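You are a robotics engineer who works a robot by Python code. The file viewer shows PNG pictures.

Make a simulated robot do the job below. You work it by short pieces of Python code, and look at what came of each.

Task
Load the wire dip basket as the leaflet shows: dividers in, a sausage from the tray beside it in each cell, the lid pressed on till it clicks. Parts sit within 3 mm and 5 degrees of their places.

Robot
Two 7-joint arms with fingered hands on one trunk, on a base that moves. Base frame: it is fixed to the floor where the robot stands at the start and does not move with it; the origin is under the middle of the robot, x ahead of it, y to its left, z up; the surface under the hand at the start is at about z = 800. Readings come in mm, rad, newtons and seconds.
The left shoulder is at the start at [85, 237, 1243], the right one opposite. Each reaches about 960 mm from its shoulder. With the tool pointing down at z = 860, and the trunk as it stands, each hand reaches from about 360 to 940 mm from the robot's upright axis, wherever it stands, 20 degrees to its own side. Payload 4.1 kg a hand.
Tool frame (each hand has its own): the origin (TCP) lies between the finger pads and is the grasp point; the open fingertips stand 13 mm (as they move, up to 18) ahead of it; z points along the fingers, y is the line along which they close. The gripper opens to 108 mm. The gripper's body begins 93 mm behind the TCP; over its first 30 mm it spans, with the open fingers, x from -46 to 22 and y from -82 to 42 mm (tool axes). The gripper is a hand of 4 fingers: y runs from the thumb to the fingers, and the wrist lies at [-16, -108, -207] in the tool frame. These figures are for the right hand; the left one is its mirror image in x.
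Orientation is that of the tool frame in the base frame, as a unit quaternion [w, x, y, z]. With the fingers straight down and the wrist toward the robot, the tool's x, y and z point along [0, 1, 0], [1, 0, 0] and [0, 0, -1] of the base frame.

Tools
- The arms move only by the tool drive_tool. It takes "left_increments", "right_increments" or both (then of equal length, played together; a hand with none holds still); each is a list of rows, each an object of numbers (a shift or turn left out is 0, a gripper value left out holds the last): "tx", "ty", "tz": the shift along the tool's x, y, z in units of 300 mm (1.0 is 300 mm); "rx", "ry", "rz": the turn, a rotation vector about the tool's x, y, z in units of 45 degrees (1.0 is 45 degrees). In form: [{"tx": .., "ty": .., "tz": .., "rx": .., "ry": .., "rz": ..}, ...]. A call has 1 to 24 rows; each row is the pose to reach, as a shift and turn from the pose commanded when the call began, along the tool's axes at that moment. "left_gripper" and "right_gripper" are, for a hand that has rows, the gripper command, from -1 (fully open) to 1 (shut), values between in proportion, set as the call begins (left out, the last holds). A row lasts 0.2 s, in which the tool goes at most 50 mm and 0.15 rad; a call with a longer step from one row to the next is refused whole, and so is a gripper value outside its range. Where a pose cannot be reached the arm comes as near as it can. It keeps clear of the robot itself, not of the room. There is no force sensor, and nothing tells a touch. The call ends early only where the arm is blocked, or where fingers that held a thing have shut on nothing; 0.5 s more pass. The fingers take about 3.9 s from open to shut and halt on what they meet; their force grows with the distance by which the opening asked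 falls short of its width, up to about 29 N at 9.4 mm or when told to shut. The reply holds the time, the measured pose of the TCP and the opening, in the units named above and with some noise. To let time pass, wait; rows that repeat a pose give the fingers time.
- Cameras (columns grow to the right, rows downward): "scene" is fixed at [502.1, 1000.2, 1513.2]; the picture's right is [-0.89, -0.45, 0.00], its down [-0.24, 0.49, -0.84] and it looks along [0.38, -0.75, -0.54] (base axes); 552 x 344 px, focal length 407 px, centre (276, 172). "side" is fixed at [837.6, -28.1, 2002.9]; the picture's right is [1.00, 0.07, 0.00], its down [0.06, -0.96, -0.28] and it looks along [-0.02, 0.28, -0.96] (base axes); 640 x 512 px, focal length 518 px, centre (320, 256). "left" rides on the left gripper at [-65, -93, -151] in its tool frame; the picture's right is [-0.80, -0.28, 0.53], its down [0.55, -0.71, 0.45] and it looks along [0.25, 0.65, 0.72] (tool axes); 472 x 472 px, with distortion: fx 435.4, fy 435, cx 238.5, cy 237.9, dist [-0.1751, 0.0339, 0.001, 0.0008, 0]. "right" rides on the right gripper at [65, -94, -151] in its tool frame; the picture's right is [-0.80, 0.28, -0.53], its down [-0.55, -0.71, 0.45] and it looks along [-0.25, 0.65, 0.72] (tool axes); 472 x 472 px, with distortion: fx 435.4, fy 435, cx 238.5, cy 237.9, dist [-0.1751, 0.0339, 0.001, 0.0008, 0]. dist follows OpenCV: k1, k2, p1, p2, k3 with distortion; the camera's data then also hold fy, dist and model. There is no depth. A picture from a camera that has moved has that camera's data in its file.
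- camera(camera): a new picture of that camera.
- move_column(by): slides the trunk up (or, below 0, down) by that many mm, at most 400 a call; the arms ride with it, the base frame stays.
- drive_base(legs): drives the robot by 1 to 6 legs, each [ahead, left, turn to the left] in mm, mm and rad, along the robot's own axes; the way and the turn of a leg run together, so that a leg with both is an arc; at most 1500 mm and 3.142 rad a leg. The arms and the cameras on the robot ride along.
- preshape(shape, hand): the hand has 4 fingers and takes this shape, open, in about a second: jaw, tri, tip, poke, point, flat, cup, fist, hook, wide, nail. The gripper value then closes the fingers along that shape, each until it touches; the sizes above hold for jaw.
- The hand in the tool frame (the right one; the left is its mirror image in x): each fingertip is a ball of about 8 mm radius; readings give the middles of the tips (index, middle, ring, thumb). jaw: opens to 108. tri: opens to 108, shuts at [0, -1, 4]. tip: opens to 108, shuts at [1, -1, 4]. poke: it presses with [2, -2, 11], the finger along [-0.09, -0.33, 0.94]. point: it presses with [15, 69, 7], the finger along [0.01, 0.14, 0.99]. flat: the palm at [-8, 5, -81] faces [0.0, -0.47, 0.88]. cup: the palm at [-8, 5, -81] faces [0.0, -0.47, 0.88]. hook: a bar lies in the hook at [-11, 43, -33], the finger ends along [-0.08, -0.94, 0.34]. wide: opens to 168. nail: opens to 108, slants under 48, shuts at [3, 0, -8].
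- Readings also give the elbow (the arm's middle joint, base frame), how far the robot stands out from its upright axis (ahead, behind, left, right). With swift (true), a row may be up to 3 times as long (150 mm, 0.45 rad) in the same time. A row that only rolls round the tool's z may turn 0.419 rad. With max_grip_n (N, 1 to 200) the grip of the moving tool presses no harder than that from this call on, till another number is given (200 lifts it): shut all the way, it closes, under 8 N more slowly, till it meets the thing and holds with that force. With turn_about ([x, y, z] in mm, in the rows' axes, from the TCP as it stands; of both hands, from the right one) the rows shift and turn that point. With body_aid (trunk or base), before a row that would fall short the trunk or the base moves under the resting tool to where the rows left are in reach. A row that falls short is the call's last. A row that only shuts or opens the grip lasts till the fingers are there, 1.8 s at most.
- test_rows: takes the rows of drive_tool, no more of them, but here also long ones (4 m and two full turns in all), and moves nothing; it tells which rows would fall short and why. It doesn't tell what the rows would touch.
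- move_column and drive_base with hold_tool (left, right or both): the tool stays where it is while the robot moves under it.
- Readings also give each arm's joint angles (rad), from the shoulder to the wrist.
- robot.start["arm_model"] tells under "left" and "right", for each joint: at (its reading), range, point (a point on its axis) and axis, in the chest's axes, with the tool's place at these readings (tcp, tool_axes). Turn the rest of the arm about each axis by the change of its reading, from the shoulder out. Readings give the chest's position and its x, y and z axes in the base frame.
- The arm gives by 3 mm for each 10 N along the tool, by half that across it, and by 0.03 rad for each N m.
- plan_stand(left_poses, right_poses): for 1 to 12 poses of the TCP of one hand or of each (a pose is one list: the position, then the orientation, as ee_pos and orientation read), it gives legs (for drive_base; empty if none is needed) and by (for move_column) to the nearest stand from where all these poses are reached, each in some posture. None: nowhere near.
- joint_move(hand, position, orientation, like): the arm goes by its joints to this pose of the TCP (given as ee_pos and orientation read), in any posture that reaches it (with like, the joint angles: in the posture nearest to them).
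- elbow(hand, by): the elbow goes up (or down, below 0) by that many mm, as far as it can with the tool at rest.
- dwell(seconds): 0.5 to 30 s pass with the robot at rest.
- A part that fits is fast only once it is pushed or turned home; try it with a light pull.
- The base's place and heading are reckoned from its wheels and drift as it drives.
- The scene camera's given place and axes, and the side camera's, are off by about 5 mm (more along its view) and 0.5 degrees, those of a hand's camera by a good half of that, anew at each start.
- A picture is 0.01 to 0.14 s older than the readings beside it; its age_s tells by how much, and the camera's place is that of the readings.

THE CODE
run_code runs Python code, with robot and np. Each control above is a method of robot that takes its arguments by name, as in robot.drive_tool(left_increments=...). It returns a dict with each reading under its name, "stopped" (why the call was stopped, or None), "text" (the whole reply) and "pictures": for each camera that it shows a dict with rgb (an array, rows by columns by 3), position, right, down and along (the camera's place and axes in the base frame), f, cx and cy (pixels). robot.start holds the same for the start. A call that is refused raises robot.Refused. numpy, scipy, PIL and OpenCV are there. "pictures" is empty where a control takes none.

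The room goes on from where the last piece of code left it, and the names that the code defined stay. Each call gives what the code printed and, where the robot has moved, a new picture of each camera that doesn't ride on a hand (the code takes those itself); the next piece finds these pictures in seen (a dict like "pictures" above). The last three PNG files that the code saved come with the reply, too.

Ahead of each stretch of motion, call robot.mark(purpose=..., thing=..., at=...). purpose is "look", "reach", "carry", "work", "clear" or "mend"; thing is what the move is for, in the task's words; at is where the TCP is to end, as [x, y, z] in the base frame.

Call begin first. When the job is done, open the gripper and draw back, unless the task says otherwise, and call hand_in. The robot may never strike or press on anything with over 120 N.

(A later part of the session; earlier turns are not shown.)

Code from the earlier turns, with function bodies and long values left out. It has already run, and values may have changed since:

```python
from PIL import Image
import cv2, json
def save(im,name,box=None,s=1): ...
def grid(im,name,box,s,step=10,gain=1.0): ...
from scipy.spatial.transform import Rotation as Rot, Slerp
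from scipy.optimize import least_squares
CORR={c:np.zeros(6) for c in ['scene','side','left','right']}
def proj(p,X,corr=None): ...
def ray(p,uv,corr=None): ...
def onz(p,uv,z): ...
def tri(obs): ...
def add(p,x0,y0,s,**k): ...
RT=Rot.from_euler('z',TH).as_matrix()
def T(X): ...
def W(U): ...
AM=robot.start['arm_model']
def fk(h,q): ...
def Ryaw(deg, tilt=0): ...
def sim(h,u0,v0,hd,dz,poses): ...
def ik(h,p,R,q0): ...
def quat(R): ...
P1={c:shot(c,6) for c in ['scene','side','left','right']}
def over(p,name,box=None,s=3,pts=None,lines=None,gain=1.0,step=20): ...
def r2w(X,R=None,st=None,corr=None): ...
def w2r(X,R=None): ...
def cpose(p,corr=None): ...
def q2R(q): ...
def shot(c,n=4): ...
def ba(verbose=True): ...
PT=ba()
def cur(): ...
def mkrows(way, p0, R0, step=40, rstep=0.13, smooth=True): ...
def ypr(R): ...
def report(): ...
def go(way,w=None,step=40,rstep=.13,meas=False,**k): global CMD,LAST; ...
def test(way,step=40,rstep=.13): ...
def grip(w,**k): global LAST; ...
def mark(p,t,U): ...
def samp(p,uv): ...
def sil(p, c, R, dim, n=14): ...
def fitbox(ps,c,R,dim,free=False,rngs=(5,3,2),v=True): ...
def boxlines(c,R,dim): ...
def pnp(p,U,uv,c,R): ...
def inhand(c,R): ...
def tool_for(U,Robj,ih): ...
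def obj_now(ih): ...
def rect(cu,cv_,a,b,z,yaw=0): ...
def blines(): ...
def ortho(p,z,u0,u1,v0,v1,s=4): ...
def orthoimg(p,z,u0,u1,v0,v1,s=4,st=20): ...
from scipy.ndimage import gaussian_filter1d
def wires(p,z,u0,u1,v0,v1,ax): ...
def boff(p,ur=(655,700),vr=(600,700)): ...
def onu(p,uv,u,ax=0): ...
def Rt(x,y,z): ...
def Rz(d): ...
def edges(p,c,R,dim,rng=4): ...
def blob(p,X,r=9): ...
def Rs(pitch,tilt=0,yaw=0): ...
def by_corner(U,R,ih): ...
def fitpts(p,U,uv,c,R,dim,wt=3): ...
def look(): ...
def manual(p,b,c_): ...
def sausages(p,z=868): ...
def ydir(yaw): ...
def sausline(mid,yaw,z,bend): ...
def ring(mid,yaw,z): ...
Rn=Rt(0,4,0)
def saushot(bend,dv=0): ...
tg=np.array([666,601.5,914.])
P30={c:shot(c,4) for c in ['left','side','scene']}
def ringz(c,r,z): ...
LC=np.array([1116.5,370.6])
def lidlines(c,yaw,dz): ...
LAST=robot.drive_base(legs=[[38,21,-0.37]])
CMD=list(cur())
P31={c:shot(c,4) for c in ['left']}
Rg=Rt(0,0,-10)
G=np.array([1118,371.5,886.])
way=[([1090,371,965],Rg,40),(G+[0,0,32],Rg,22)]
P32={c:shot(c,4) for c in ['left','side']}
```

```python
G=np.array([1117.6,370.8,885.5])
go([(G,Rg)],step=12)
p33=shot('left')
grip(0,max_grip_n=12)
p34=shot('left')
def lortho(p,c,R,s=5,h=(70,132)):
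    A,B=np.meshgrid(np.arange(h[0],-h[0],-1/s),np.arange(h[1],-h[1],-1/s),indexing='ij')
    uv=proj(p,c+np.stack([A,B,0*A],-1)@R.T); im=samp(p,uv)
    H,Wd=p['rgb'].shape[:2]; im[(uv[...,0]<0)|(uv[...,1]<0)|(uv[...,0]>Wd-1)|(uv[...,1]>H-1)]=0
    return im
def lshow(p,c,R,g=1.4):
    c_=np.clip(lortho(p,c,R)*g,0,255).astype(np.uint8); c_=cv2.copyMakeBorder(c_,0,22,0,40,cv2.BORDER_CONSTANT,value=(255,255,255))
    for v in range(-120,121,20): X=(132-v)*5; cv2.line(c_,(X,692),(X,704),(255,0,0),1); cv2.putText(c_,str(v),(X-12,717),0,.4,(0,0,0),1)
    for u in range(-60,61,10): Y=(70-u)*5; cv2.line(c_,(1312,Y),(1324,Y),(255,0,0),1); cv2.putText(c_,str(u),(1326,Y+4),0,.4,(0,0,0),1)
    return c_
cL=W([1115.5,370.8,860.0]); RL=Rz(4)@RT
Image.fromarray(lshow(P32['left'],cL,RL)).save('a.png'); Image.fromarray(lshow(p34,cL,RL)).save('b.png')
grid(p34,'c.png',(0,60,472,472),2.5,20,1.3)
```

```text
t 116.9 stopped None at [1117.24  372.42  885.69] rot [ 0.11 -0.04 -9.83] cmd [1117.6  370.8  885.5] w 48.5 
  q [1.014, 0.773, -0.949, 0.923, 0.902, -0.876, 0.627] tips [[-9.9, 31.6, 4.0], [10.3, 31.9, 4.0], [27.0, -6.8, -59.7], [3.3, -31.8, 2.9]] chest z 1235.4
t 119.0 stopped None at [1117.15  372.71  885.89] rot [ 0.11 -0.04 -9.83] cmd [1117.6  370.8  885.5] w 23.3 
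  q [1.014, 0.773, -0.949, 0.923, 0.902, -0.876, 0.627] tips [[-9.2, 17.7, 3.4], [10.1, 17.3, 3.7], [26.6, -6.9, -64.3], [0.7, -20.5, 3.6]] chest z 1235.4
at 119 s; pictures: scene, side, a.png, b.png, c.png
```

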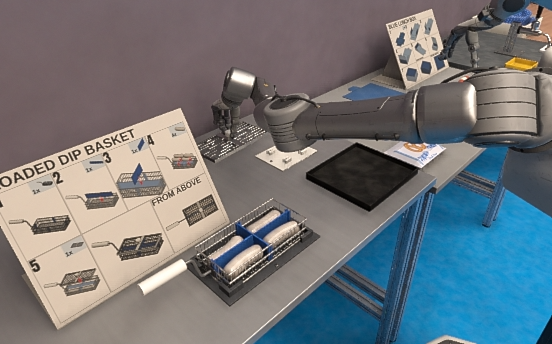

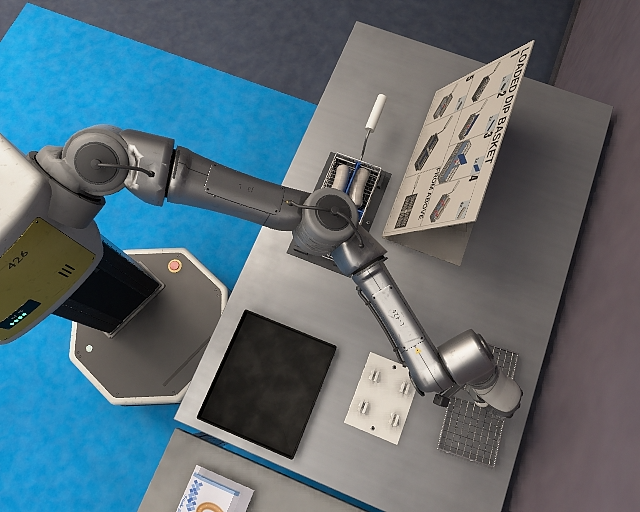

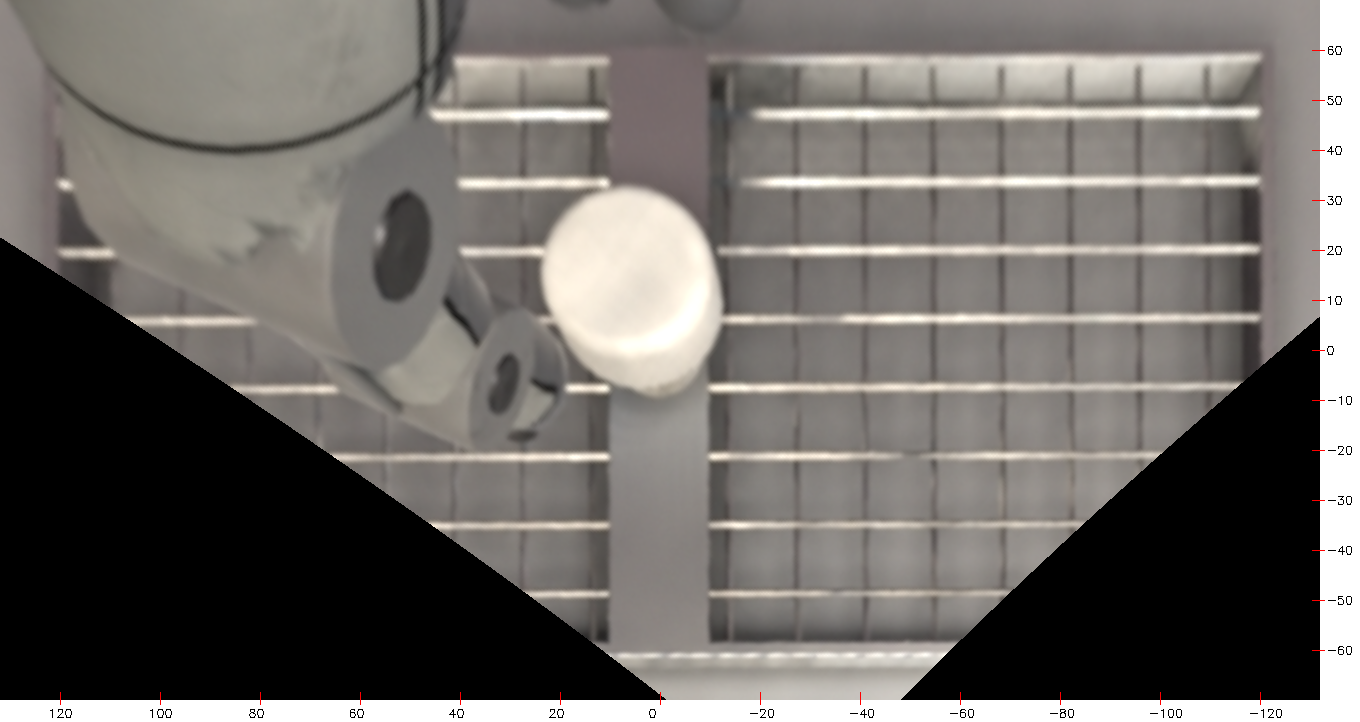

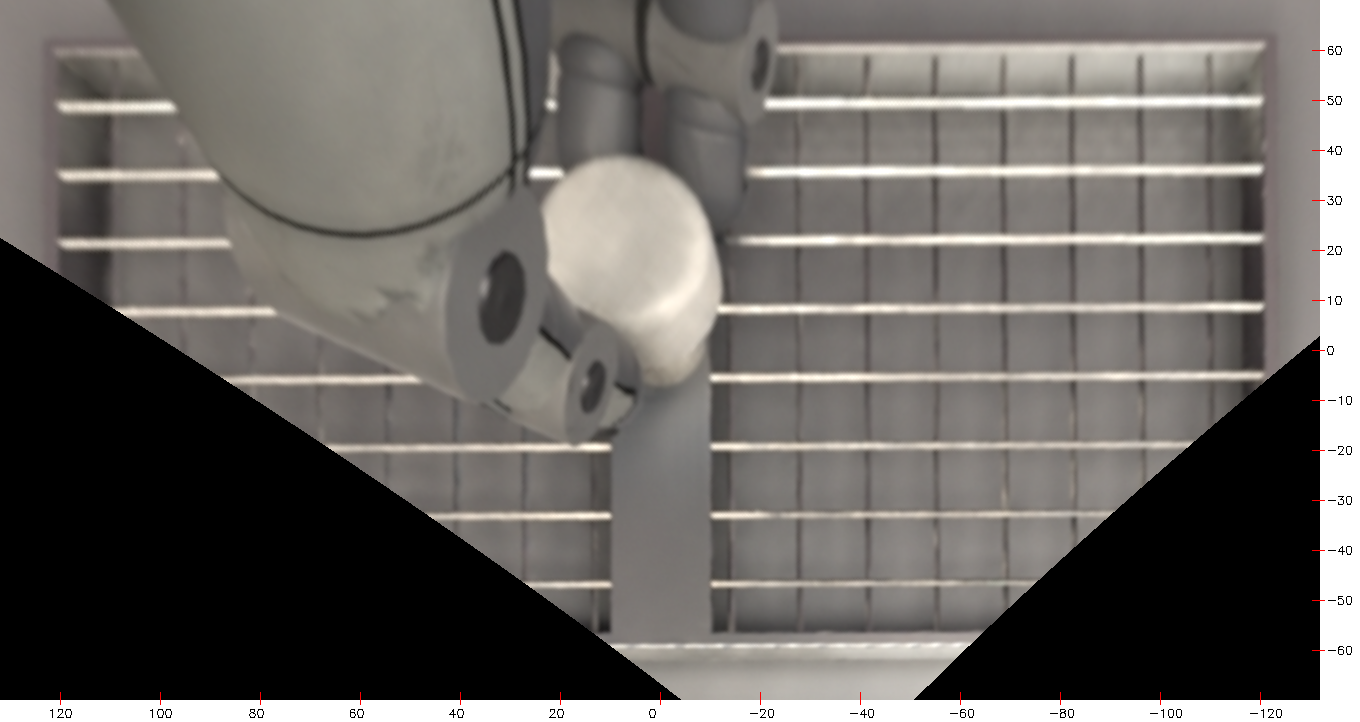

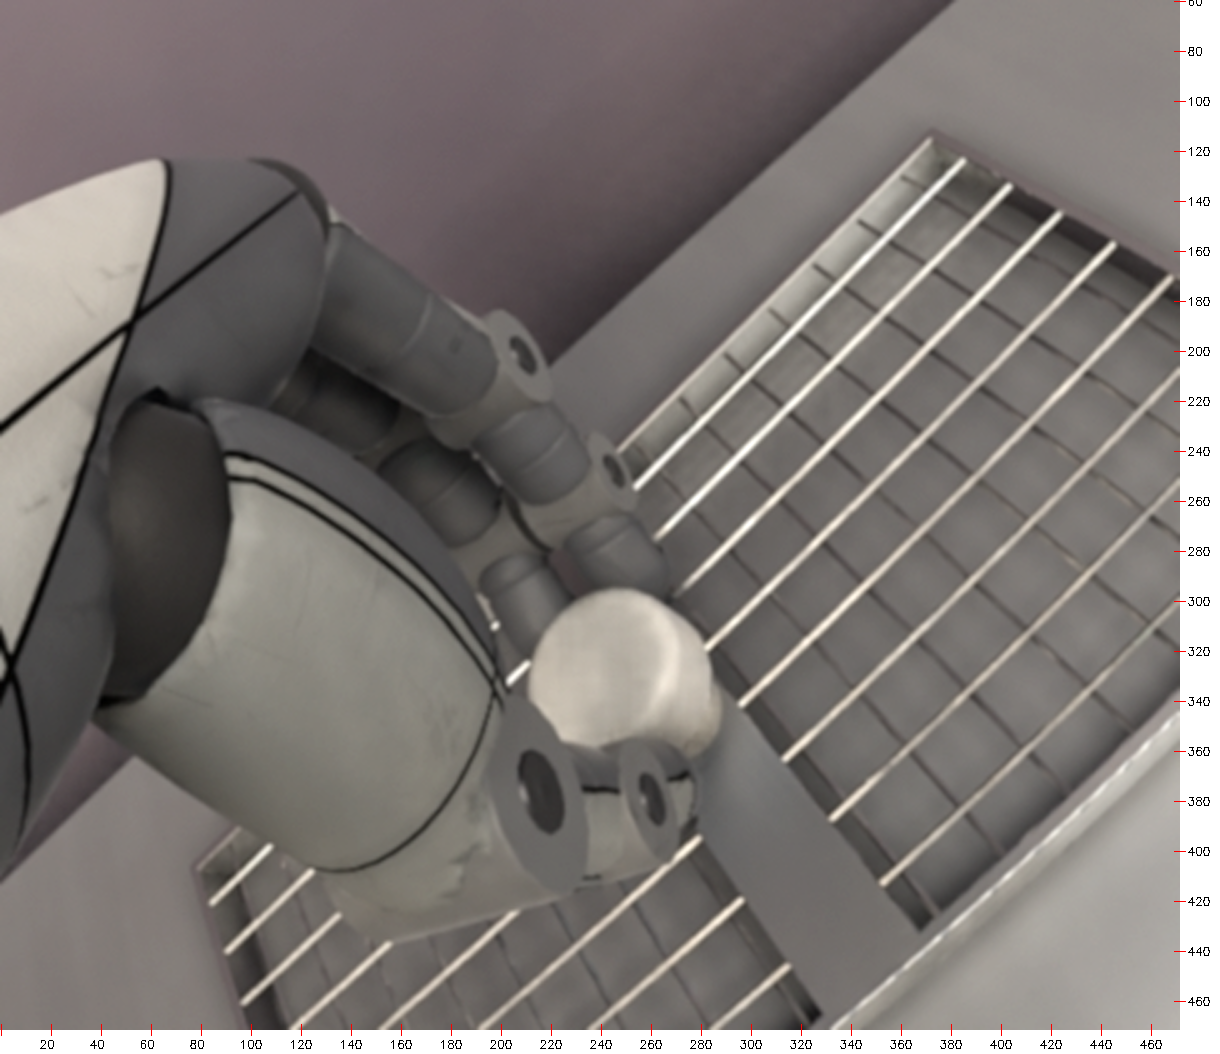

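```python
SP=13.72
def lidfit(p,c,R,rngs=(4,2.5,1.5,1.2),v=True):
    segs=[(k,y) for k in range(8) for y in (-112,-100,-88,-76,-63,-50,-36,-24,20,35,48,62,76,90,103,114)]
    H,Wd=p['rgb'].shape[:2]
    def ok(a): return 4<a[0]<Wd-5 and 4<a[1]<H-5
    def hidden(a): return cv2.pointPolygonTest(np.array([(0,0),(270,180),(290,400),(235,425),(150,445),(115,412),(0,330)],np.float32),(float(a[0]),float(a[1])),False)>0
    for rng in rngs:
        E=[]
        for k,y in segs:
            x=(k-3.5)*SP; a=proj(p,c+R@[x,y,0])
            if not ok(a) or hidden(a): continue
            s=np.arange(-rng-3,rng+3.01,.1); A,B=np.meshgrid(x+s,y+np.linspace(-5,5,21),indexing='ij')
            g=np.median(samp(p,proj(p,c+np.stack([A,B,0*A],-1)@R.T)).mean(-1),1)
            d=gaussian_filter1d(g,4)-gaussian_filter1d(g,12); d[abs(s)>rng]=-99; i=d.argmax()
            if d[i]>4 and abs(s[i])<rng-.1: E.append((0,x,0,proj(p,c+R@[x+s[i],y,0]),1))
        for y in(-10,10):
            for x in(-54,-44,-41,-38,-30,-27,-24)+((-16,-13) if y<0 else ()):
                s=np.arange(-rng-3,rng+3.01,.1); B,A=np.meshgrid(y+s,x+np.linspace(-1.5,1.5,7),indexing='ij')
                g=samp(p,proj(p,c+np.stack([A,B,0*A+.8],-1)@R.T)).mean(1); d=np.linalg.norm(gaussian_filter1d(g,3,axis=0,order=1),axis=1); d[abs(s)>rng]=0; i=d.argmax()
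                if d[i]>1 and abs(s[i])<rng-.1: E.append((1,y,.8,proj(p,c+R@[x,y+s[i],.8]),1))
        rays=[ray(p,e[3]) for e in E]
        def res(q):
            R1=R@Rot.from_rotvec(q[3:]/100).as_matrix(); r=[]
            for (ax,val,z,_,w),(o,d) in zip(E,rays):
                o=R1.T@(o-c-q[:3]); d=R1.T@d; r.append((o+d*(z-o[2])/d[2])[ax]-val)
            return np.r_[r,q*.01]
        s=least_squares(res,np.zeros(6),loss='cauchy',f_scale=.3); c=c+s.x[:3]; R=R@Rot.from_rotvec(s.x[3:]/100).as_matrix()
    if v: print('lid',T(c),'rot',np.degrees(Rot.from_matrix(RT.T@R).as_euler('xyz')),'n',len(E),sum(e[0] for e in E),'res %.2f'%np.median(abs(s.fun[:-6])))
    return c,R
lidfit(P32['left'],cL-[0,0,.8],RL); lidfit(p33,cL-[0,0,.8],RL); cl,Rl=lidfit(p34,cL-[0,0,.8],RL)
IH=inhand(cl,Rl)
way=[(G+[0,0,14],Rg,8),(G+[-4,0,55],Rg,22),tool_for([1000,385,955],Rz(2)@RT,IH)+(35,),tool_for([760,450,955],RT,IH)+(38,),tool_for([690,620,955],RT,IH)+(35,),tool_for([685.8,661.5,938],RT,IH)+(20,)]
test(way+[tool_for([685.8,661.5,895],RT,IH)+(45,)])
```

```text
lid [1114.81  370.95  859.93] rot [-0.18  0.11  4.08] n 80 16 res 0.01
lid [1116.43  370.74  860.41] rot [-0.1   0.12  4.11] n 82 16 res 0.01
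lid [1116.72  370.63  860.11] rot [-0.16  0.07  4.17] n 86 16 res 0.01
23 left hand would fall short: row 17, 18 (row 17: joint 3, 4 at its end (1 is at the shoulder); short by 39.0 mm and 0.0 rad; another posture of the arm reaches the last pose; with body_aid the robot looks for a place from which the rows are in reach)
left fingertips at the last pose, as now bent (base frame): [[870.0, 407.0, 918.0], [879.0, 422.0, 918.0], [868.0, 450.0, 987.0], [842.0, 436.0, 918.0]]
at 119 s; pictures: scene, side
```

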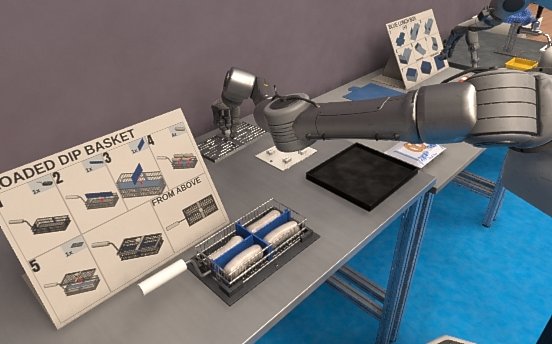

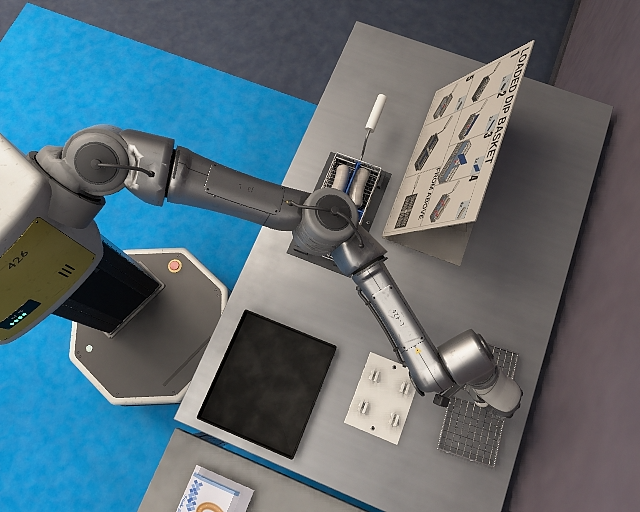

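```python
way=[(G+[0,0,14],Rg,8),(G+[-4,0,55],Rg,22),tool_for([1000,400,950],Rz(2)@RT,IH)+(35,),tool_for([815,490,950],RT,IH)+(38,),tool_for([735,590,950],RT,IH)+(35,),tool_for([685.8,661.5,936],RT,IH)+(22,)]
test(way+[tool_for([685.8,661.5,895],RT,IH)+(45,)])
rows=mkrows(way,*CMD)
for r_ in rows:
    U=T(CMD[0]+CMD[1]@np.array([r_['tx'],r_['ty'],r_['tz']])*300); zb=U[2]-37
    print(U.round(),'gap to leaflet',max(638-(U[1]+127),798+(zb-855)*.586-(U[0]+64)).round())
```

```text
22 every row is in reach
left fingertips at the last pose, as now bent (base frame): [[870.0, 407.0, 918.0], [879.0, 422.0, 918.0], [868.0, 450.0, 987.0], [842.0, 436.0, 918.0]]
[1118.  371.  891.] gap to leaflet 140.0
[1118.  371.  902.] gap to leaflet 140.0
[1116.  371.  924.] gap to leaflet 140.0
[1112.  371.  944.] gap to leaflet 140.0
[1090.  376.  957.] gap to leaflet 135.0
[1054.  385.  968.] gap to leaflet 126.0
[1014.  396.  975.] gap to leaflet 115.0
[981. 407. 975.] gap to leaflet 104.0
[946. 420. 975.] gap to leaflet 91.0
[911. 435. 975.] gap to leaflet 76.0
[877. 452. 975.] gap to leaflet 59.0
[845. 470. 975.] gap to leaflet 41.0
[817. 489. 975.] gap to leaflet 22.0
[792. 513. 975.] gap to leaflet -2.0
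[770. 542. 975.] gap to leaflet 13.0
[750. 570. 975.] gap to leaflet 33.0
[733. 593. 975.] gap to leaflet 49.0
[719. 613. 974.] gap to leaflet 63.0
[706. 632. 971.] gap to leaflet 74.0
[695. 648. 966.] gap to leaflet 82.0
[687. 662. 961.] gap to leaflet 88.0
at 119 s; pictures: scene, side
```

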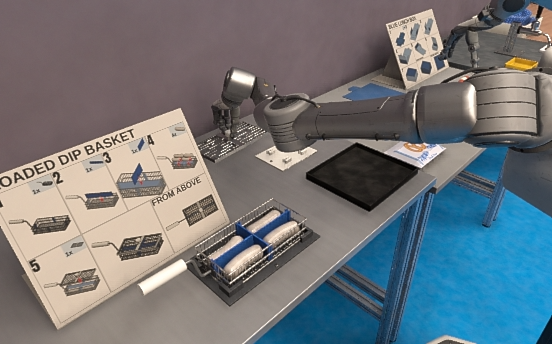

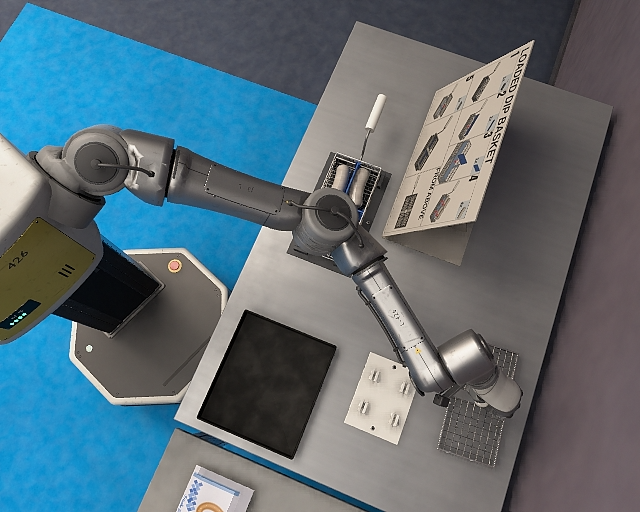

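```python
way=[(G+[0,0,14],Rg,8),(G+[-4,0,55],Rg,22),tool_for([1000,385,965],Rz(2)@RT,IH)+(35,),tool_for([795,465,980],RT,IH)+(38,),tool_for([750,560,975],RT,IH)+(33,),tool_for([718,625,955],RT,IH)+(28,),tool_for([685.8,661.5,936],RT,IH)+(20,)]
test(way+[tool_for([685.8,661.5,895],RT,IH)+(45,)])
rows=mkrows(way,*CMD); g=[]
for r_ in rows:
    U=T(CMD[0]+CMD[1]@np.array([r_['tx'],r_['ty'],r_['tz']])*300); zb=U[2]-37
    g.append(max(638-(U[1]+127),798+(zb-855)*.586-(U[0]+64)).round())
print(min(g))
```

```text
23 every row is in reach
left fingertips at the last pose, as now bent (base frame): [[870.0, 407.0, 918.0], [879.0, 422.0, 918.0], [868.0, 450.0, 987.0], [842.0, 436.0, 918.0]]
30.0
at 119 s; pictures: scene, side
```

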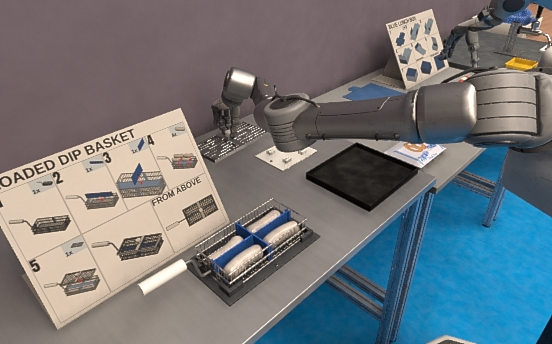

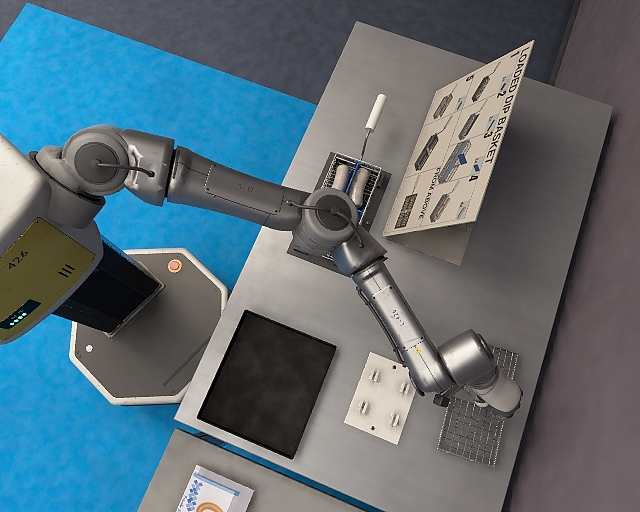

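```python
mark('carry','lid',[686,661.5,933])
go(way[:3])
p35=shot('left'); cl,Rl=lidfit(p35,*obj_now(IH),rngs=(6,4,2.5,1.5,1.2))
Image.fromarray(lshow(p35,cl,Rl)).save('a.png')
```

```text
t 121.9 stopped None at [1001.63  387.56  993.72] rot [  0.16   0.06 -12.09] cmd [1000.86  385.07  990.4 ] w 20.8 
  q [0.89, 1.145, -0.864, 1.688, 0.887, -1.159, 0.925] tips [[-9.0, 17.0, 3.5], [10.3, 16.9, 3.7], [27.1, -3.2, -71.1], [1.1, -20.1, 2.8]] chest z 1235.8
lid [1000.41  384.4   969.22] rot [-0.21  0.84  3.64] n 77 9 res 0.00
at 122 s; pictures: scene, side, a.png
```

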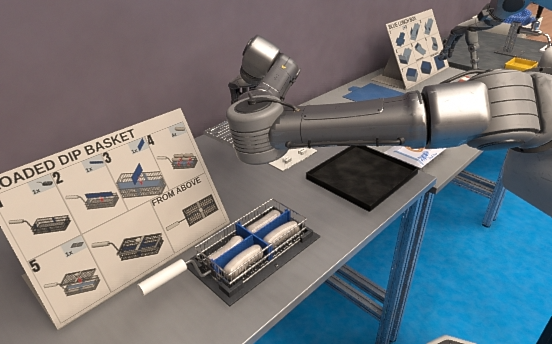

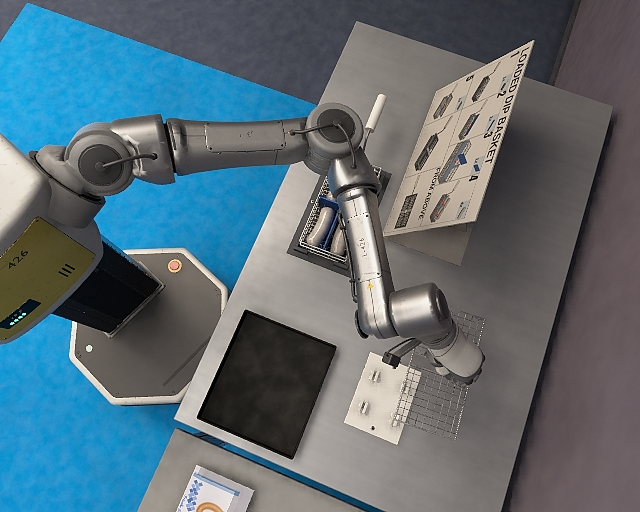

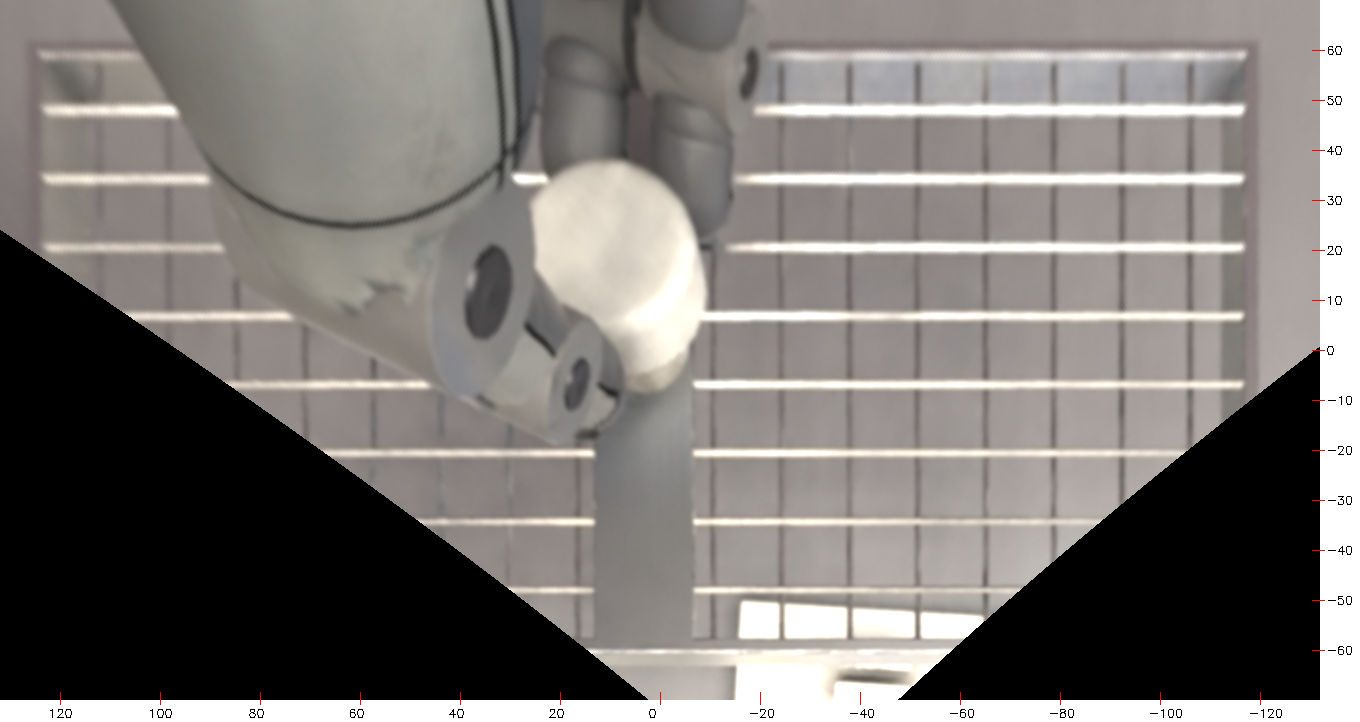

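```python
def yfix(p,c,R):
    out=[]
    for k,y,sg in [(k,-10,-1) for k in(0,1,2)]+[(k,10,1) for k in(0,1,2)]+[(k,-120.2,1) for k in(4,5,6,7)]+[(k,120.2,-1) for k in(5,6,7)]:
        s=np.arange(-6,6.01,.1); g=samp(p,proj(p,c+np.c_[0*s+(k-3.5)*SP,y+s,0*s]@R.T)).mean(-1); out.append(s[(sg*gaussian_filter1d(g,5,order=1)).argmax()])
    c=c+R[:,1]*np.median(out); print('  y shift',np.array(out),'->',T(c)); return c
cl=yfix(p35,cl,Rl); IH=inhand(cl,Rl)
way=[tool_for([795,465,983],RT,IH)+(38,),tool_for([750,560,978],RT,IH)+(33,),tool_for([718,625,958],RT,IH)+(28,),tool_for([685.8,661.5,938],RT,IH)+(20,)]
rows=mkrows(way,*CMD); t_=robot.test_rows(left_increments=rows)['text']; assert 'every row is in reach' in t_,t_
go(way)
P36={c:shot(c,4) for c in ['left','side','scene']}; p36=P36['left']
cl,Rl=lidfit(p36,*obj_now(IH),rngs=(6,4,2.5,1.5,1.2)); cl=yfix(p36,cl,Rl)
Image.fromarray(lshow(p36,cl,Rl,1.1)).save('a.png')
Image.fromarray(lshow(p36,W([686,661.5,904.5]),RT,1.1)).save('b.png')
```

```text
y shift [3.3 3.4 3.4 3.4 3.2 3.3 3.7 3.6 3.7 3.5 3.  3.2 3.2] -> [1000.2   387.79  969.21]
t 126.1 stopped None at [684.14 658.14 959.25] rot [  0.64  -0.98 -15.74] cmd [685.98 658.66 959.18] w 21.8 
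  q [0.885, 2.222, -1.887, 2.215, -0.48, -0.145, 2.175] tips [[-9.0, 17.0, 3.5], [10.1, 15.6, 3.9], [27.1, -3.2, -71.1], [0.7, -21.5, 2.9]] chest z 1235.7
lid [683.37 661.83 933.01] rot [0.13 0.02 0.18] n 77 7 res 0.03
  y shift [-3.7 -3.7 -3.6 -3.8 -3.8 -3.7 -3.4 -3.4 -3.5 -3.7 -3.8 -3.7 -4. ] -> [683.38 658.13 933.  ]
at 126 s; pictures: scene, side, a.png, b.png
```

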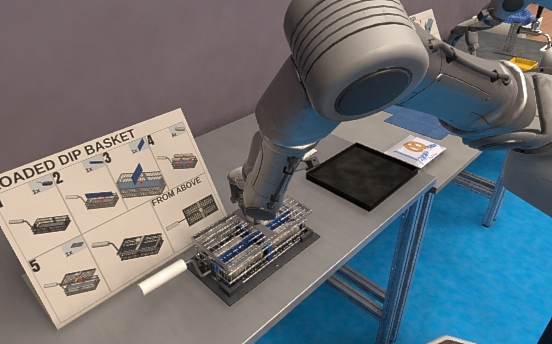

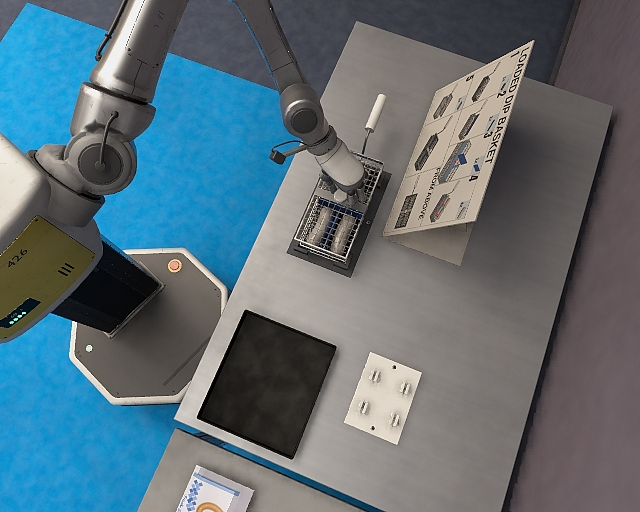

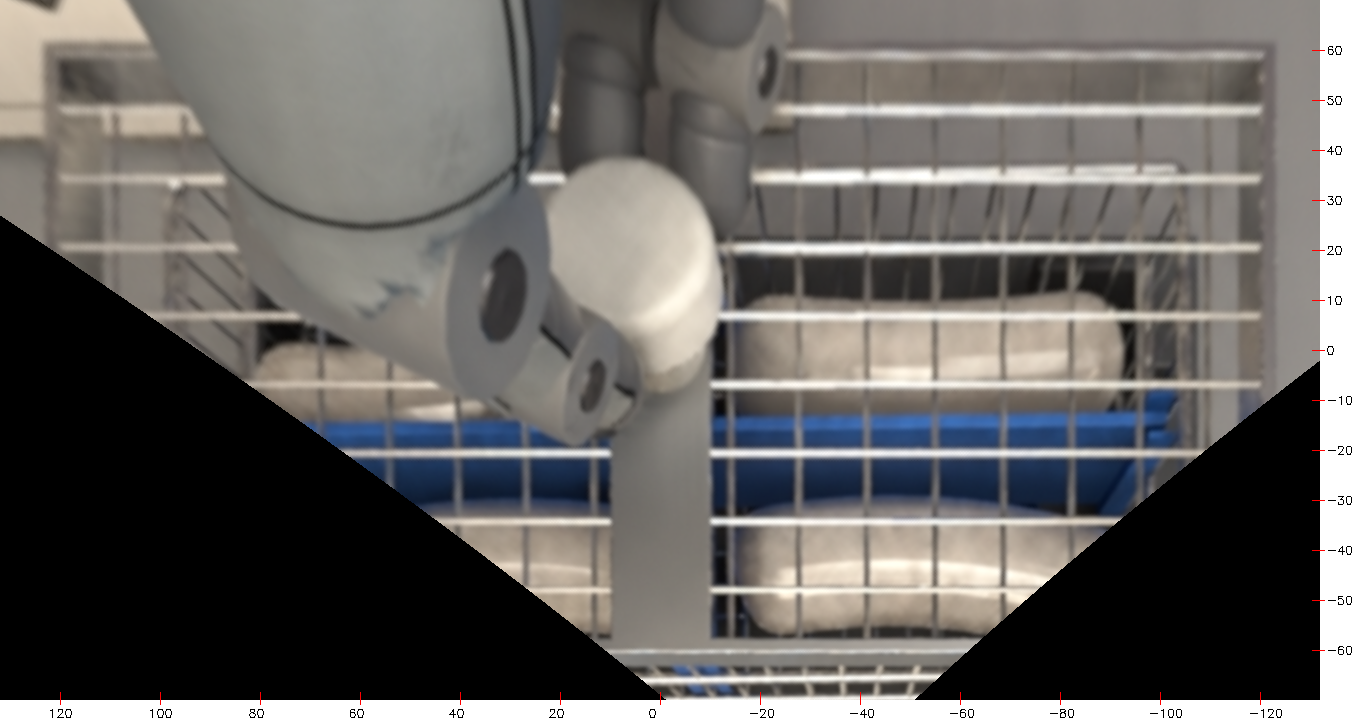

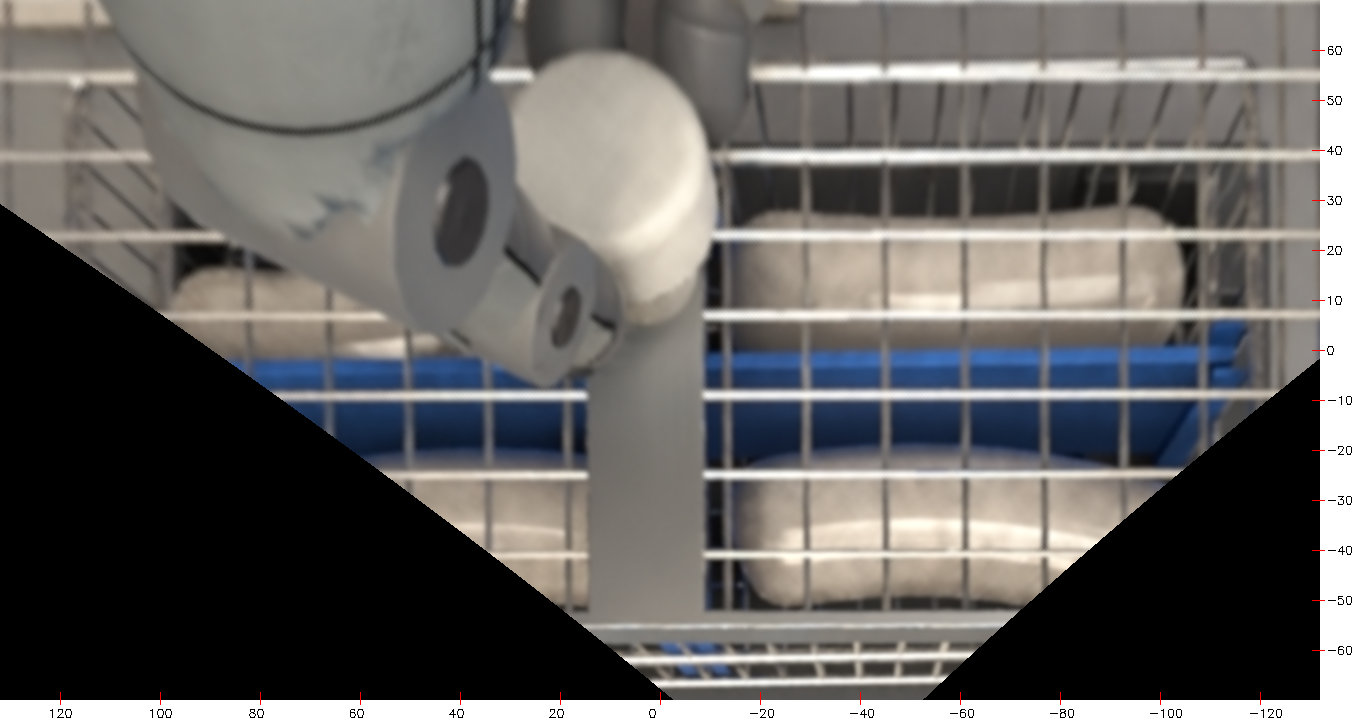

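```python
IH=inhand(cl,Rl); RB=Rz(1.0)@RT
go([tool_for([685.6,660.1,920],RB,IH)],step=5)
def lidlook(bc=(685.6,660.1)):
    p=shot('left'); c,R=lidfit(p,*obj_now(IH),rngs=(5,3,2,1.5,1.2)); c=yfix(p,c,R)
    Image.fromarray(lshow(p,c,R,1.1)).save('a.png')
    Image.fromarray(lshow(p,W([*bc,904.5]),RB,1.1)).save('b.png')
    return p,c,R
p37,cl,Rl=lidlook()
```

```text
t 127.2 stopped None at [686.76 660.45 946.55] rot [  0.59  -0.82 -15.12] cmd [688.18 660.72 946.18] w 22.1 
  q [0.923, 2.192, -1.943, 2.194, -0.504, -0.162, 2.196] tips [[-9.0, 17.0, 3.5], [10.1, 15.6, 3.9], [27.1, -3.2, -71.1], [0.7, -21.5, 2.9]] chest z 1235.7
lid [685.05 660.64 922.46] rot [0.23 0.71 0.82] n 85 16 res 0.01
  y shift [ 0.3  0.4  0.5  0.2  0.3  0.2  1.   0.9  0.9  0.6 -0.3 -0.2 -0.3] -> [685.05 660.94 922.46]
at 127 s; pictures: scene, side, a.png, b.png
```

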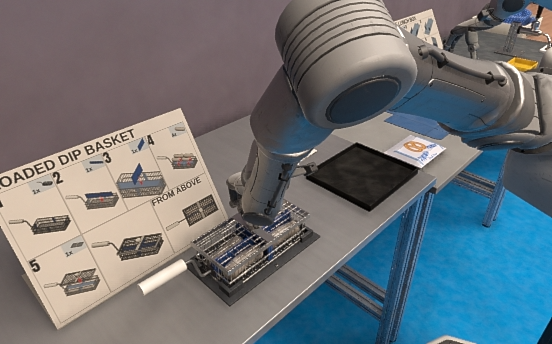

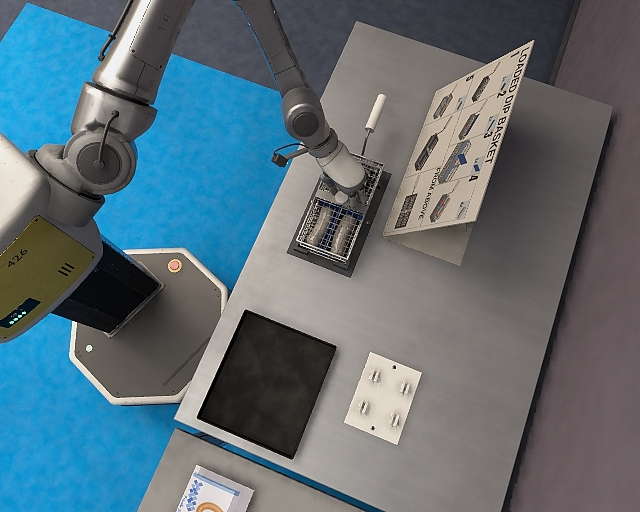

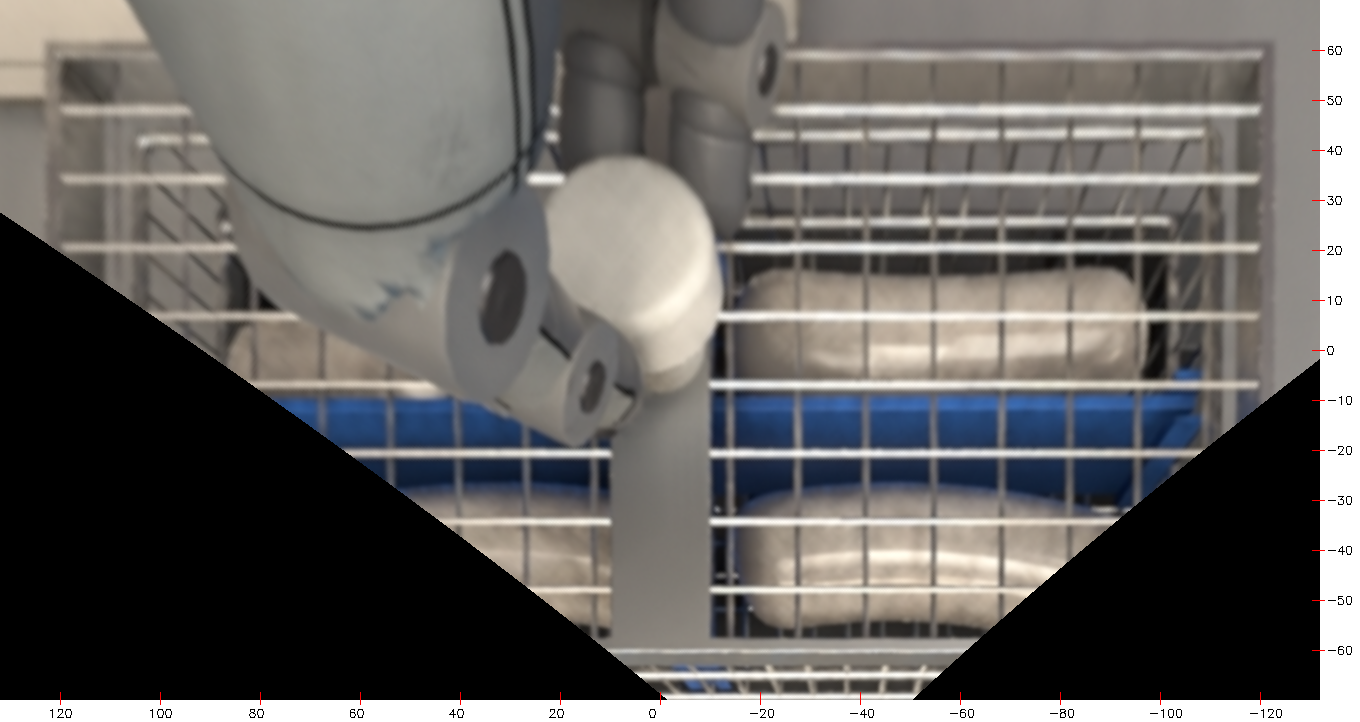

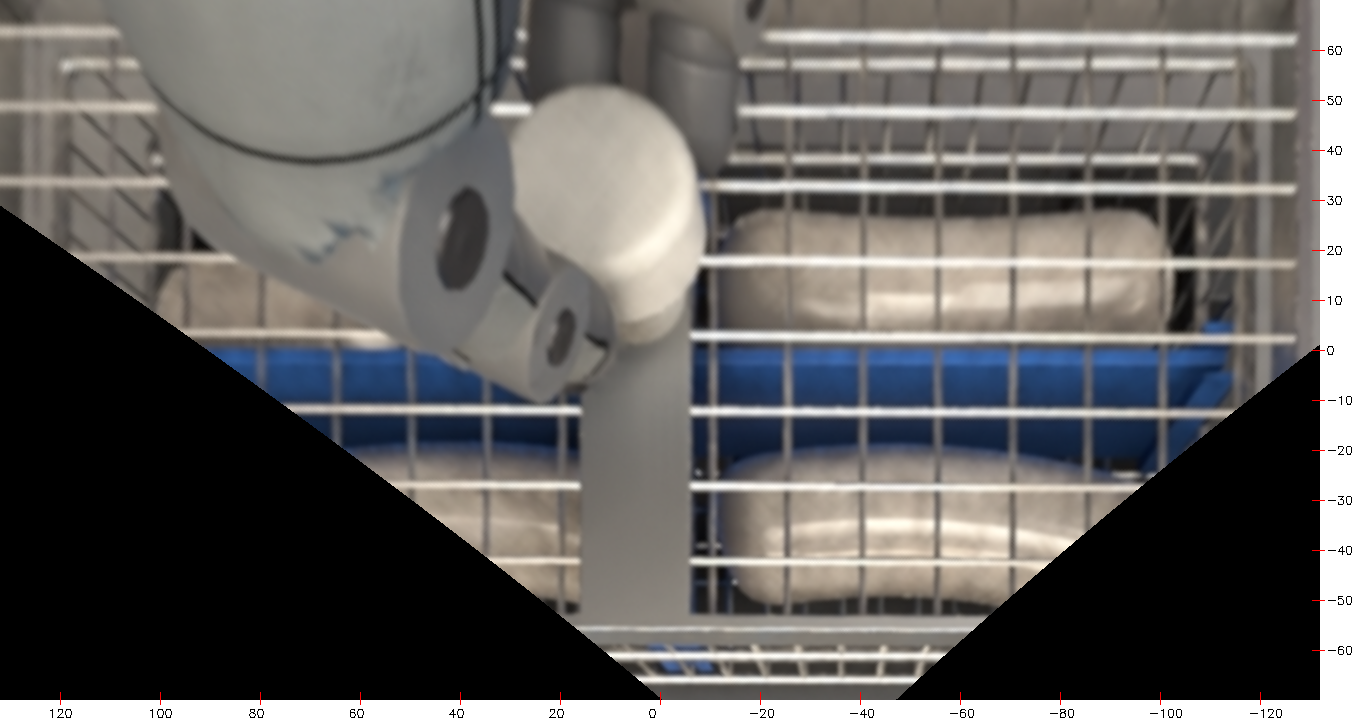

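```python
U=T(CMD[0]); Rc=Rz(0.15)@RT@Rot.from_euler('xyz',[-.2,-.3,0],degrees=True).as_matrix()@RT.T@CMD[1]
go([(U+[1.0,0.1,-3],Rc,2),(U+[1.0,0.1,-12.5],Rc,3)])
p38,cl,Rl=lidlook((686.7,661.3))
sc=shot('scene'); grid(sc,'c.png',(180,185,320,300),9)
```

```text
t 128.7 stopped None at [688.19 660.9  936.55] rot [  0.25  -1.43 -14.46] cmd [689.18 660.82 933.68] w 22.9 
  q [0.997, 2.169, -2.026, 2.171, -0.555, -0.18, 2.239] tips [[-9.0, 17.0, 3.5], [10.1, 15.6, 3.9], [27.1, -3.2, -71.1], [0.6, -21.1, 2.3]] chest z 1236.5
lid [686.43 661.14 911.98] rot [-0.02  0.73  1.17] n 84 16 res 0.01
  y shift [ 0.4  0.6  0.5  0.2  0.2  0.3  1.2  1.   0.8  0.7 -0.7 -0.6 -0.7] -> [686.42 661.54 911.98]
at 129 s; pictures: scene, side, a.png, b.png, c.png
```

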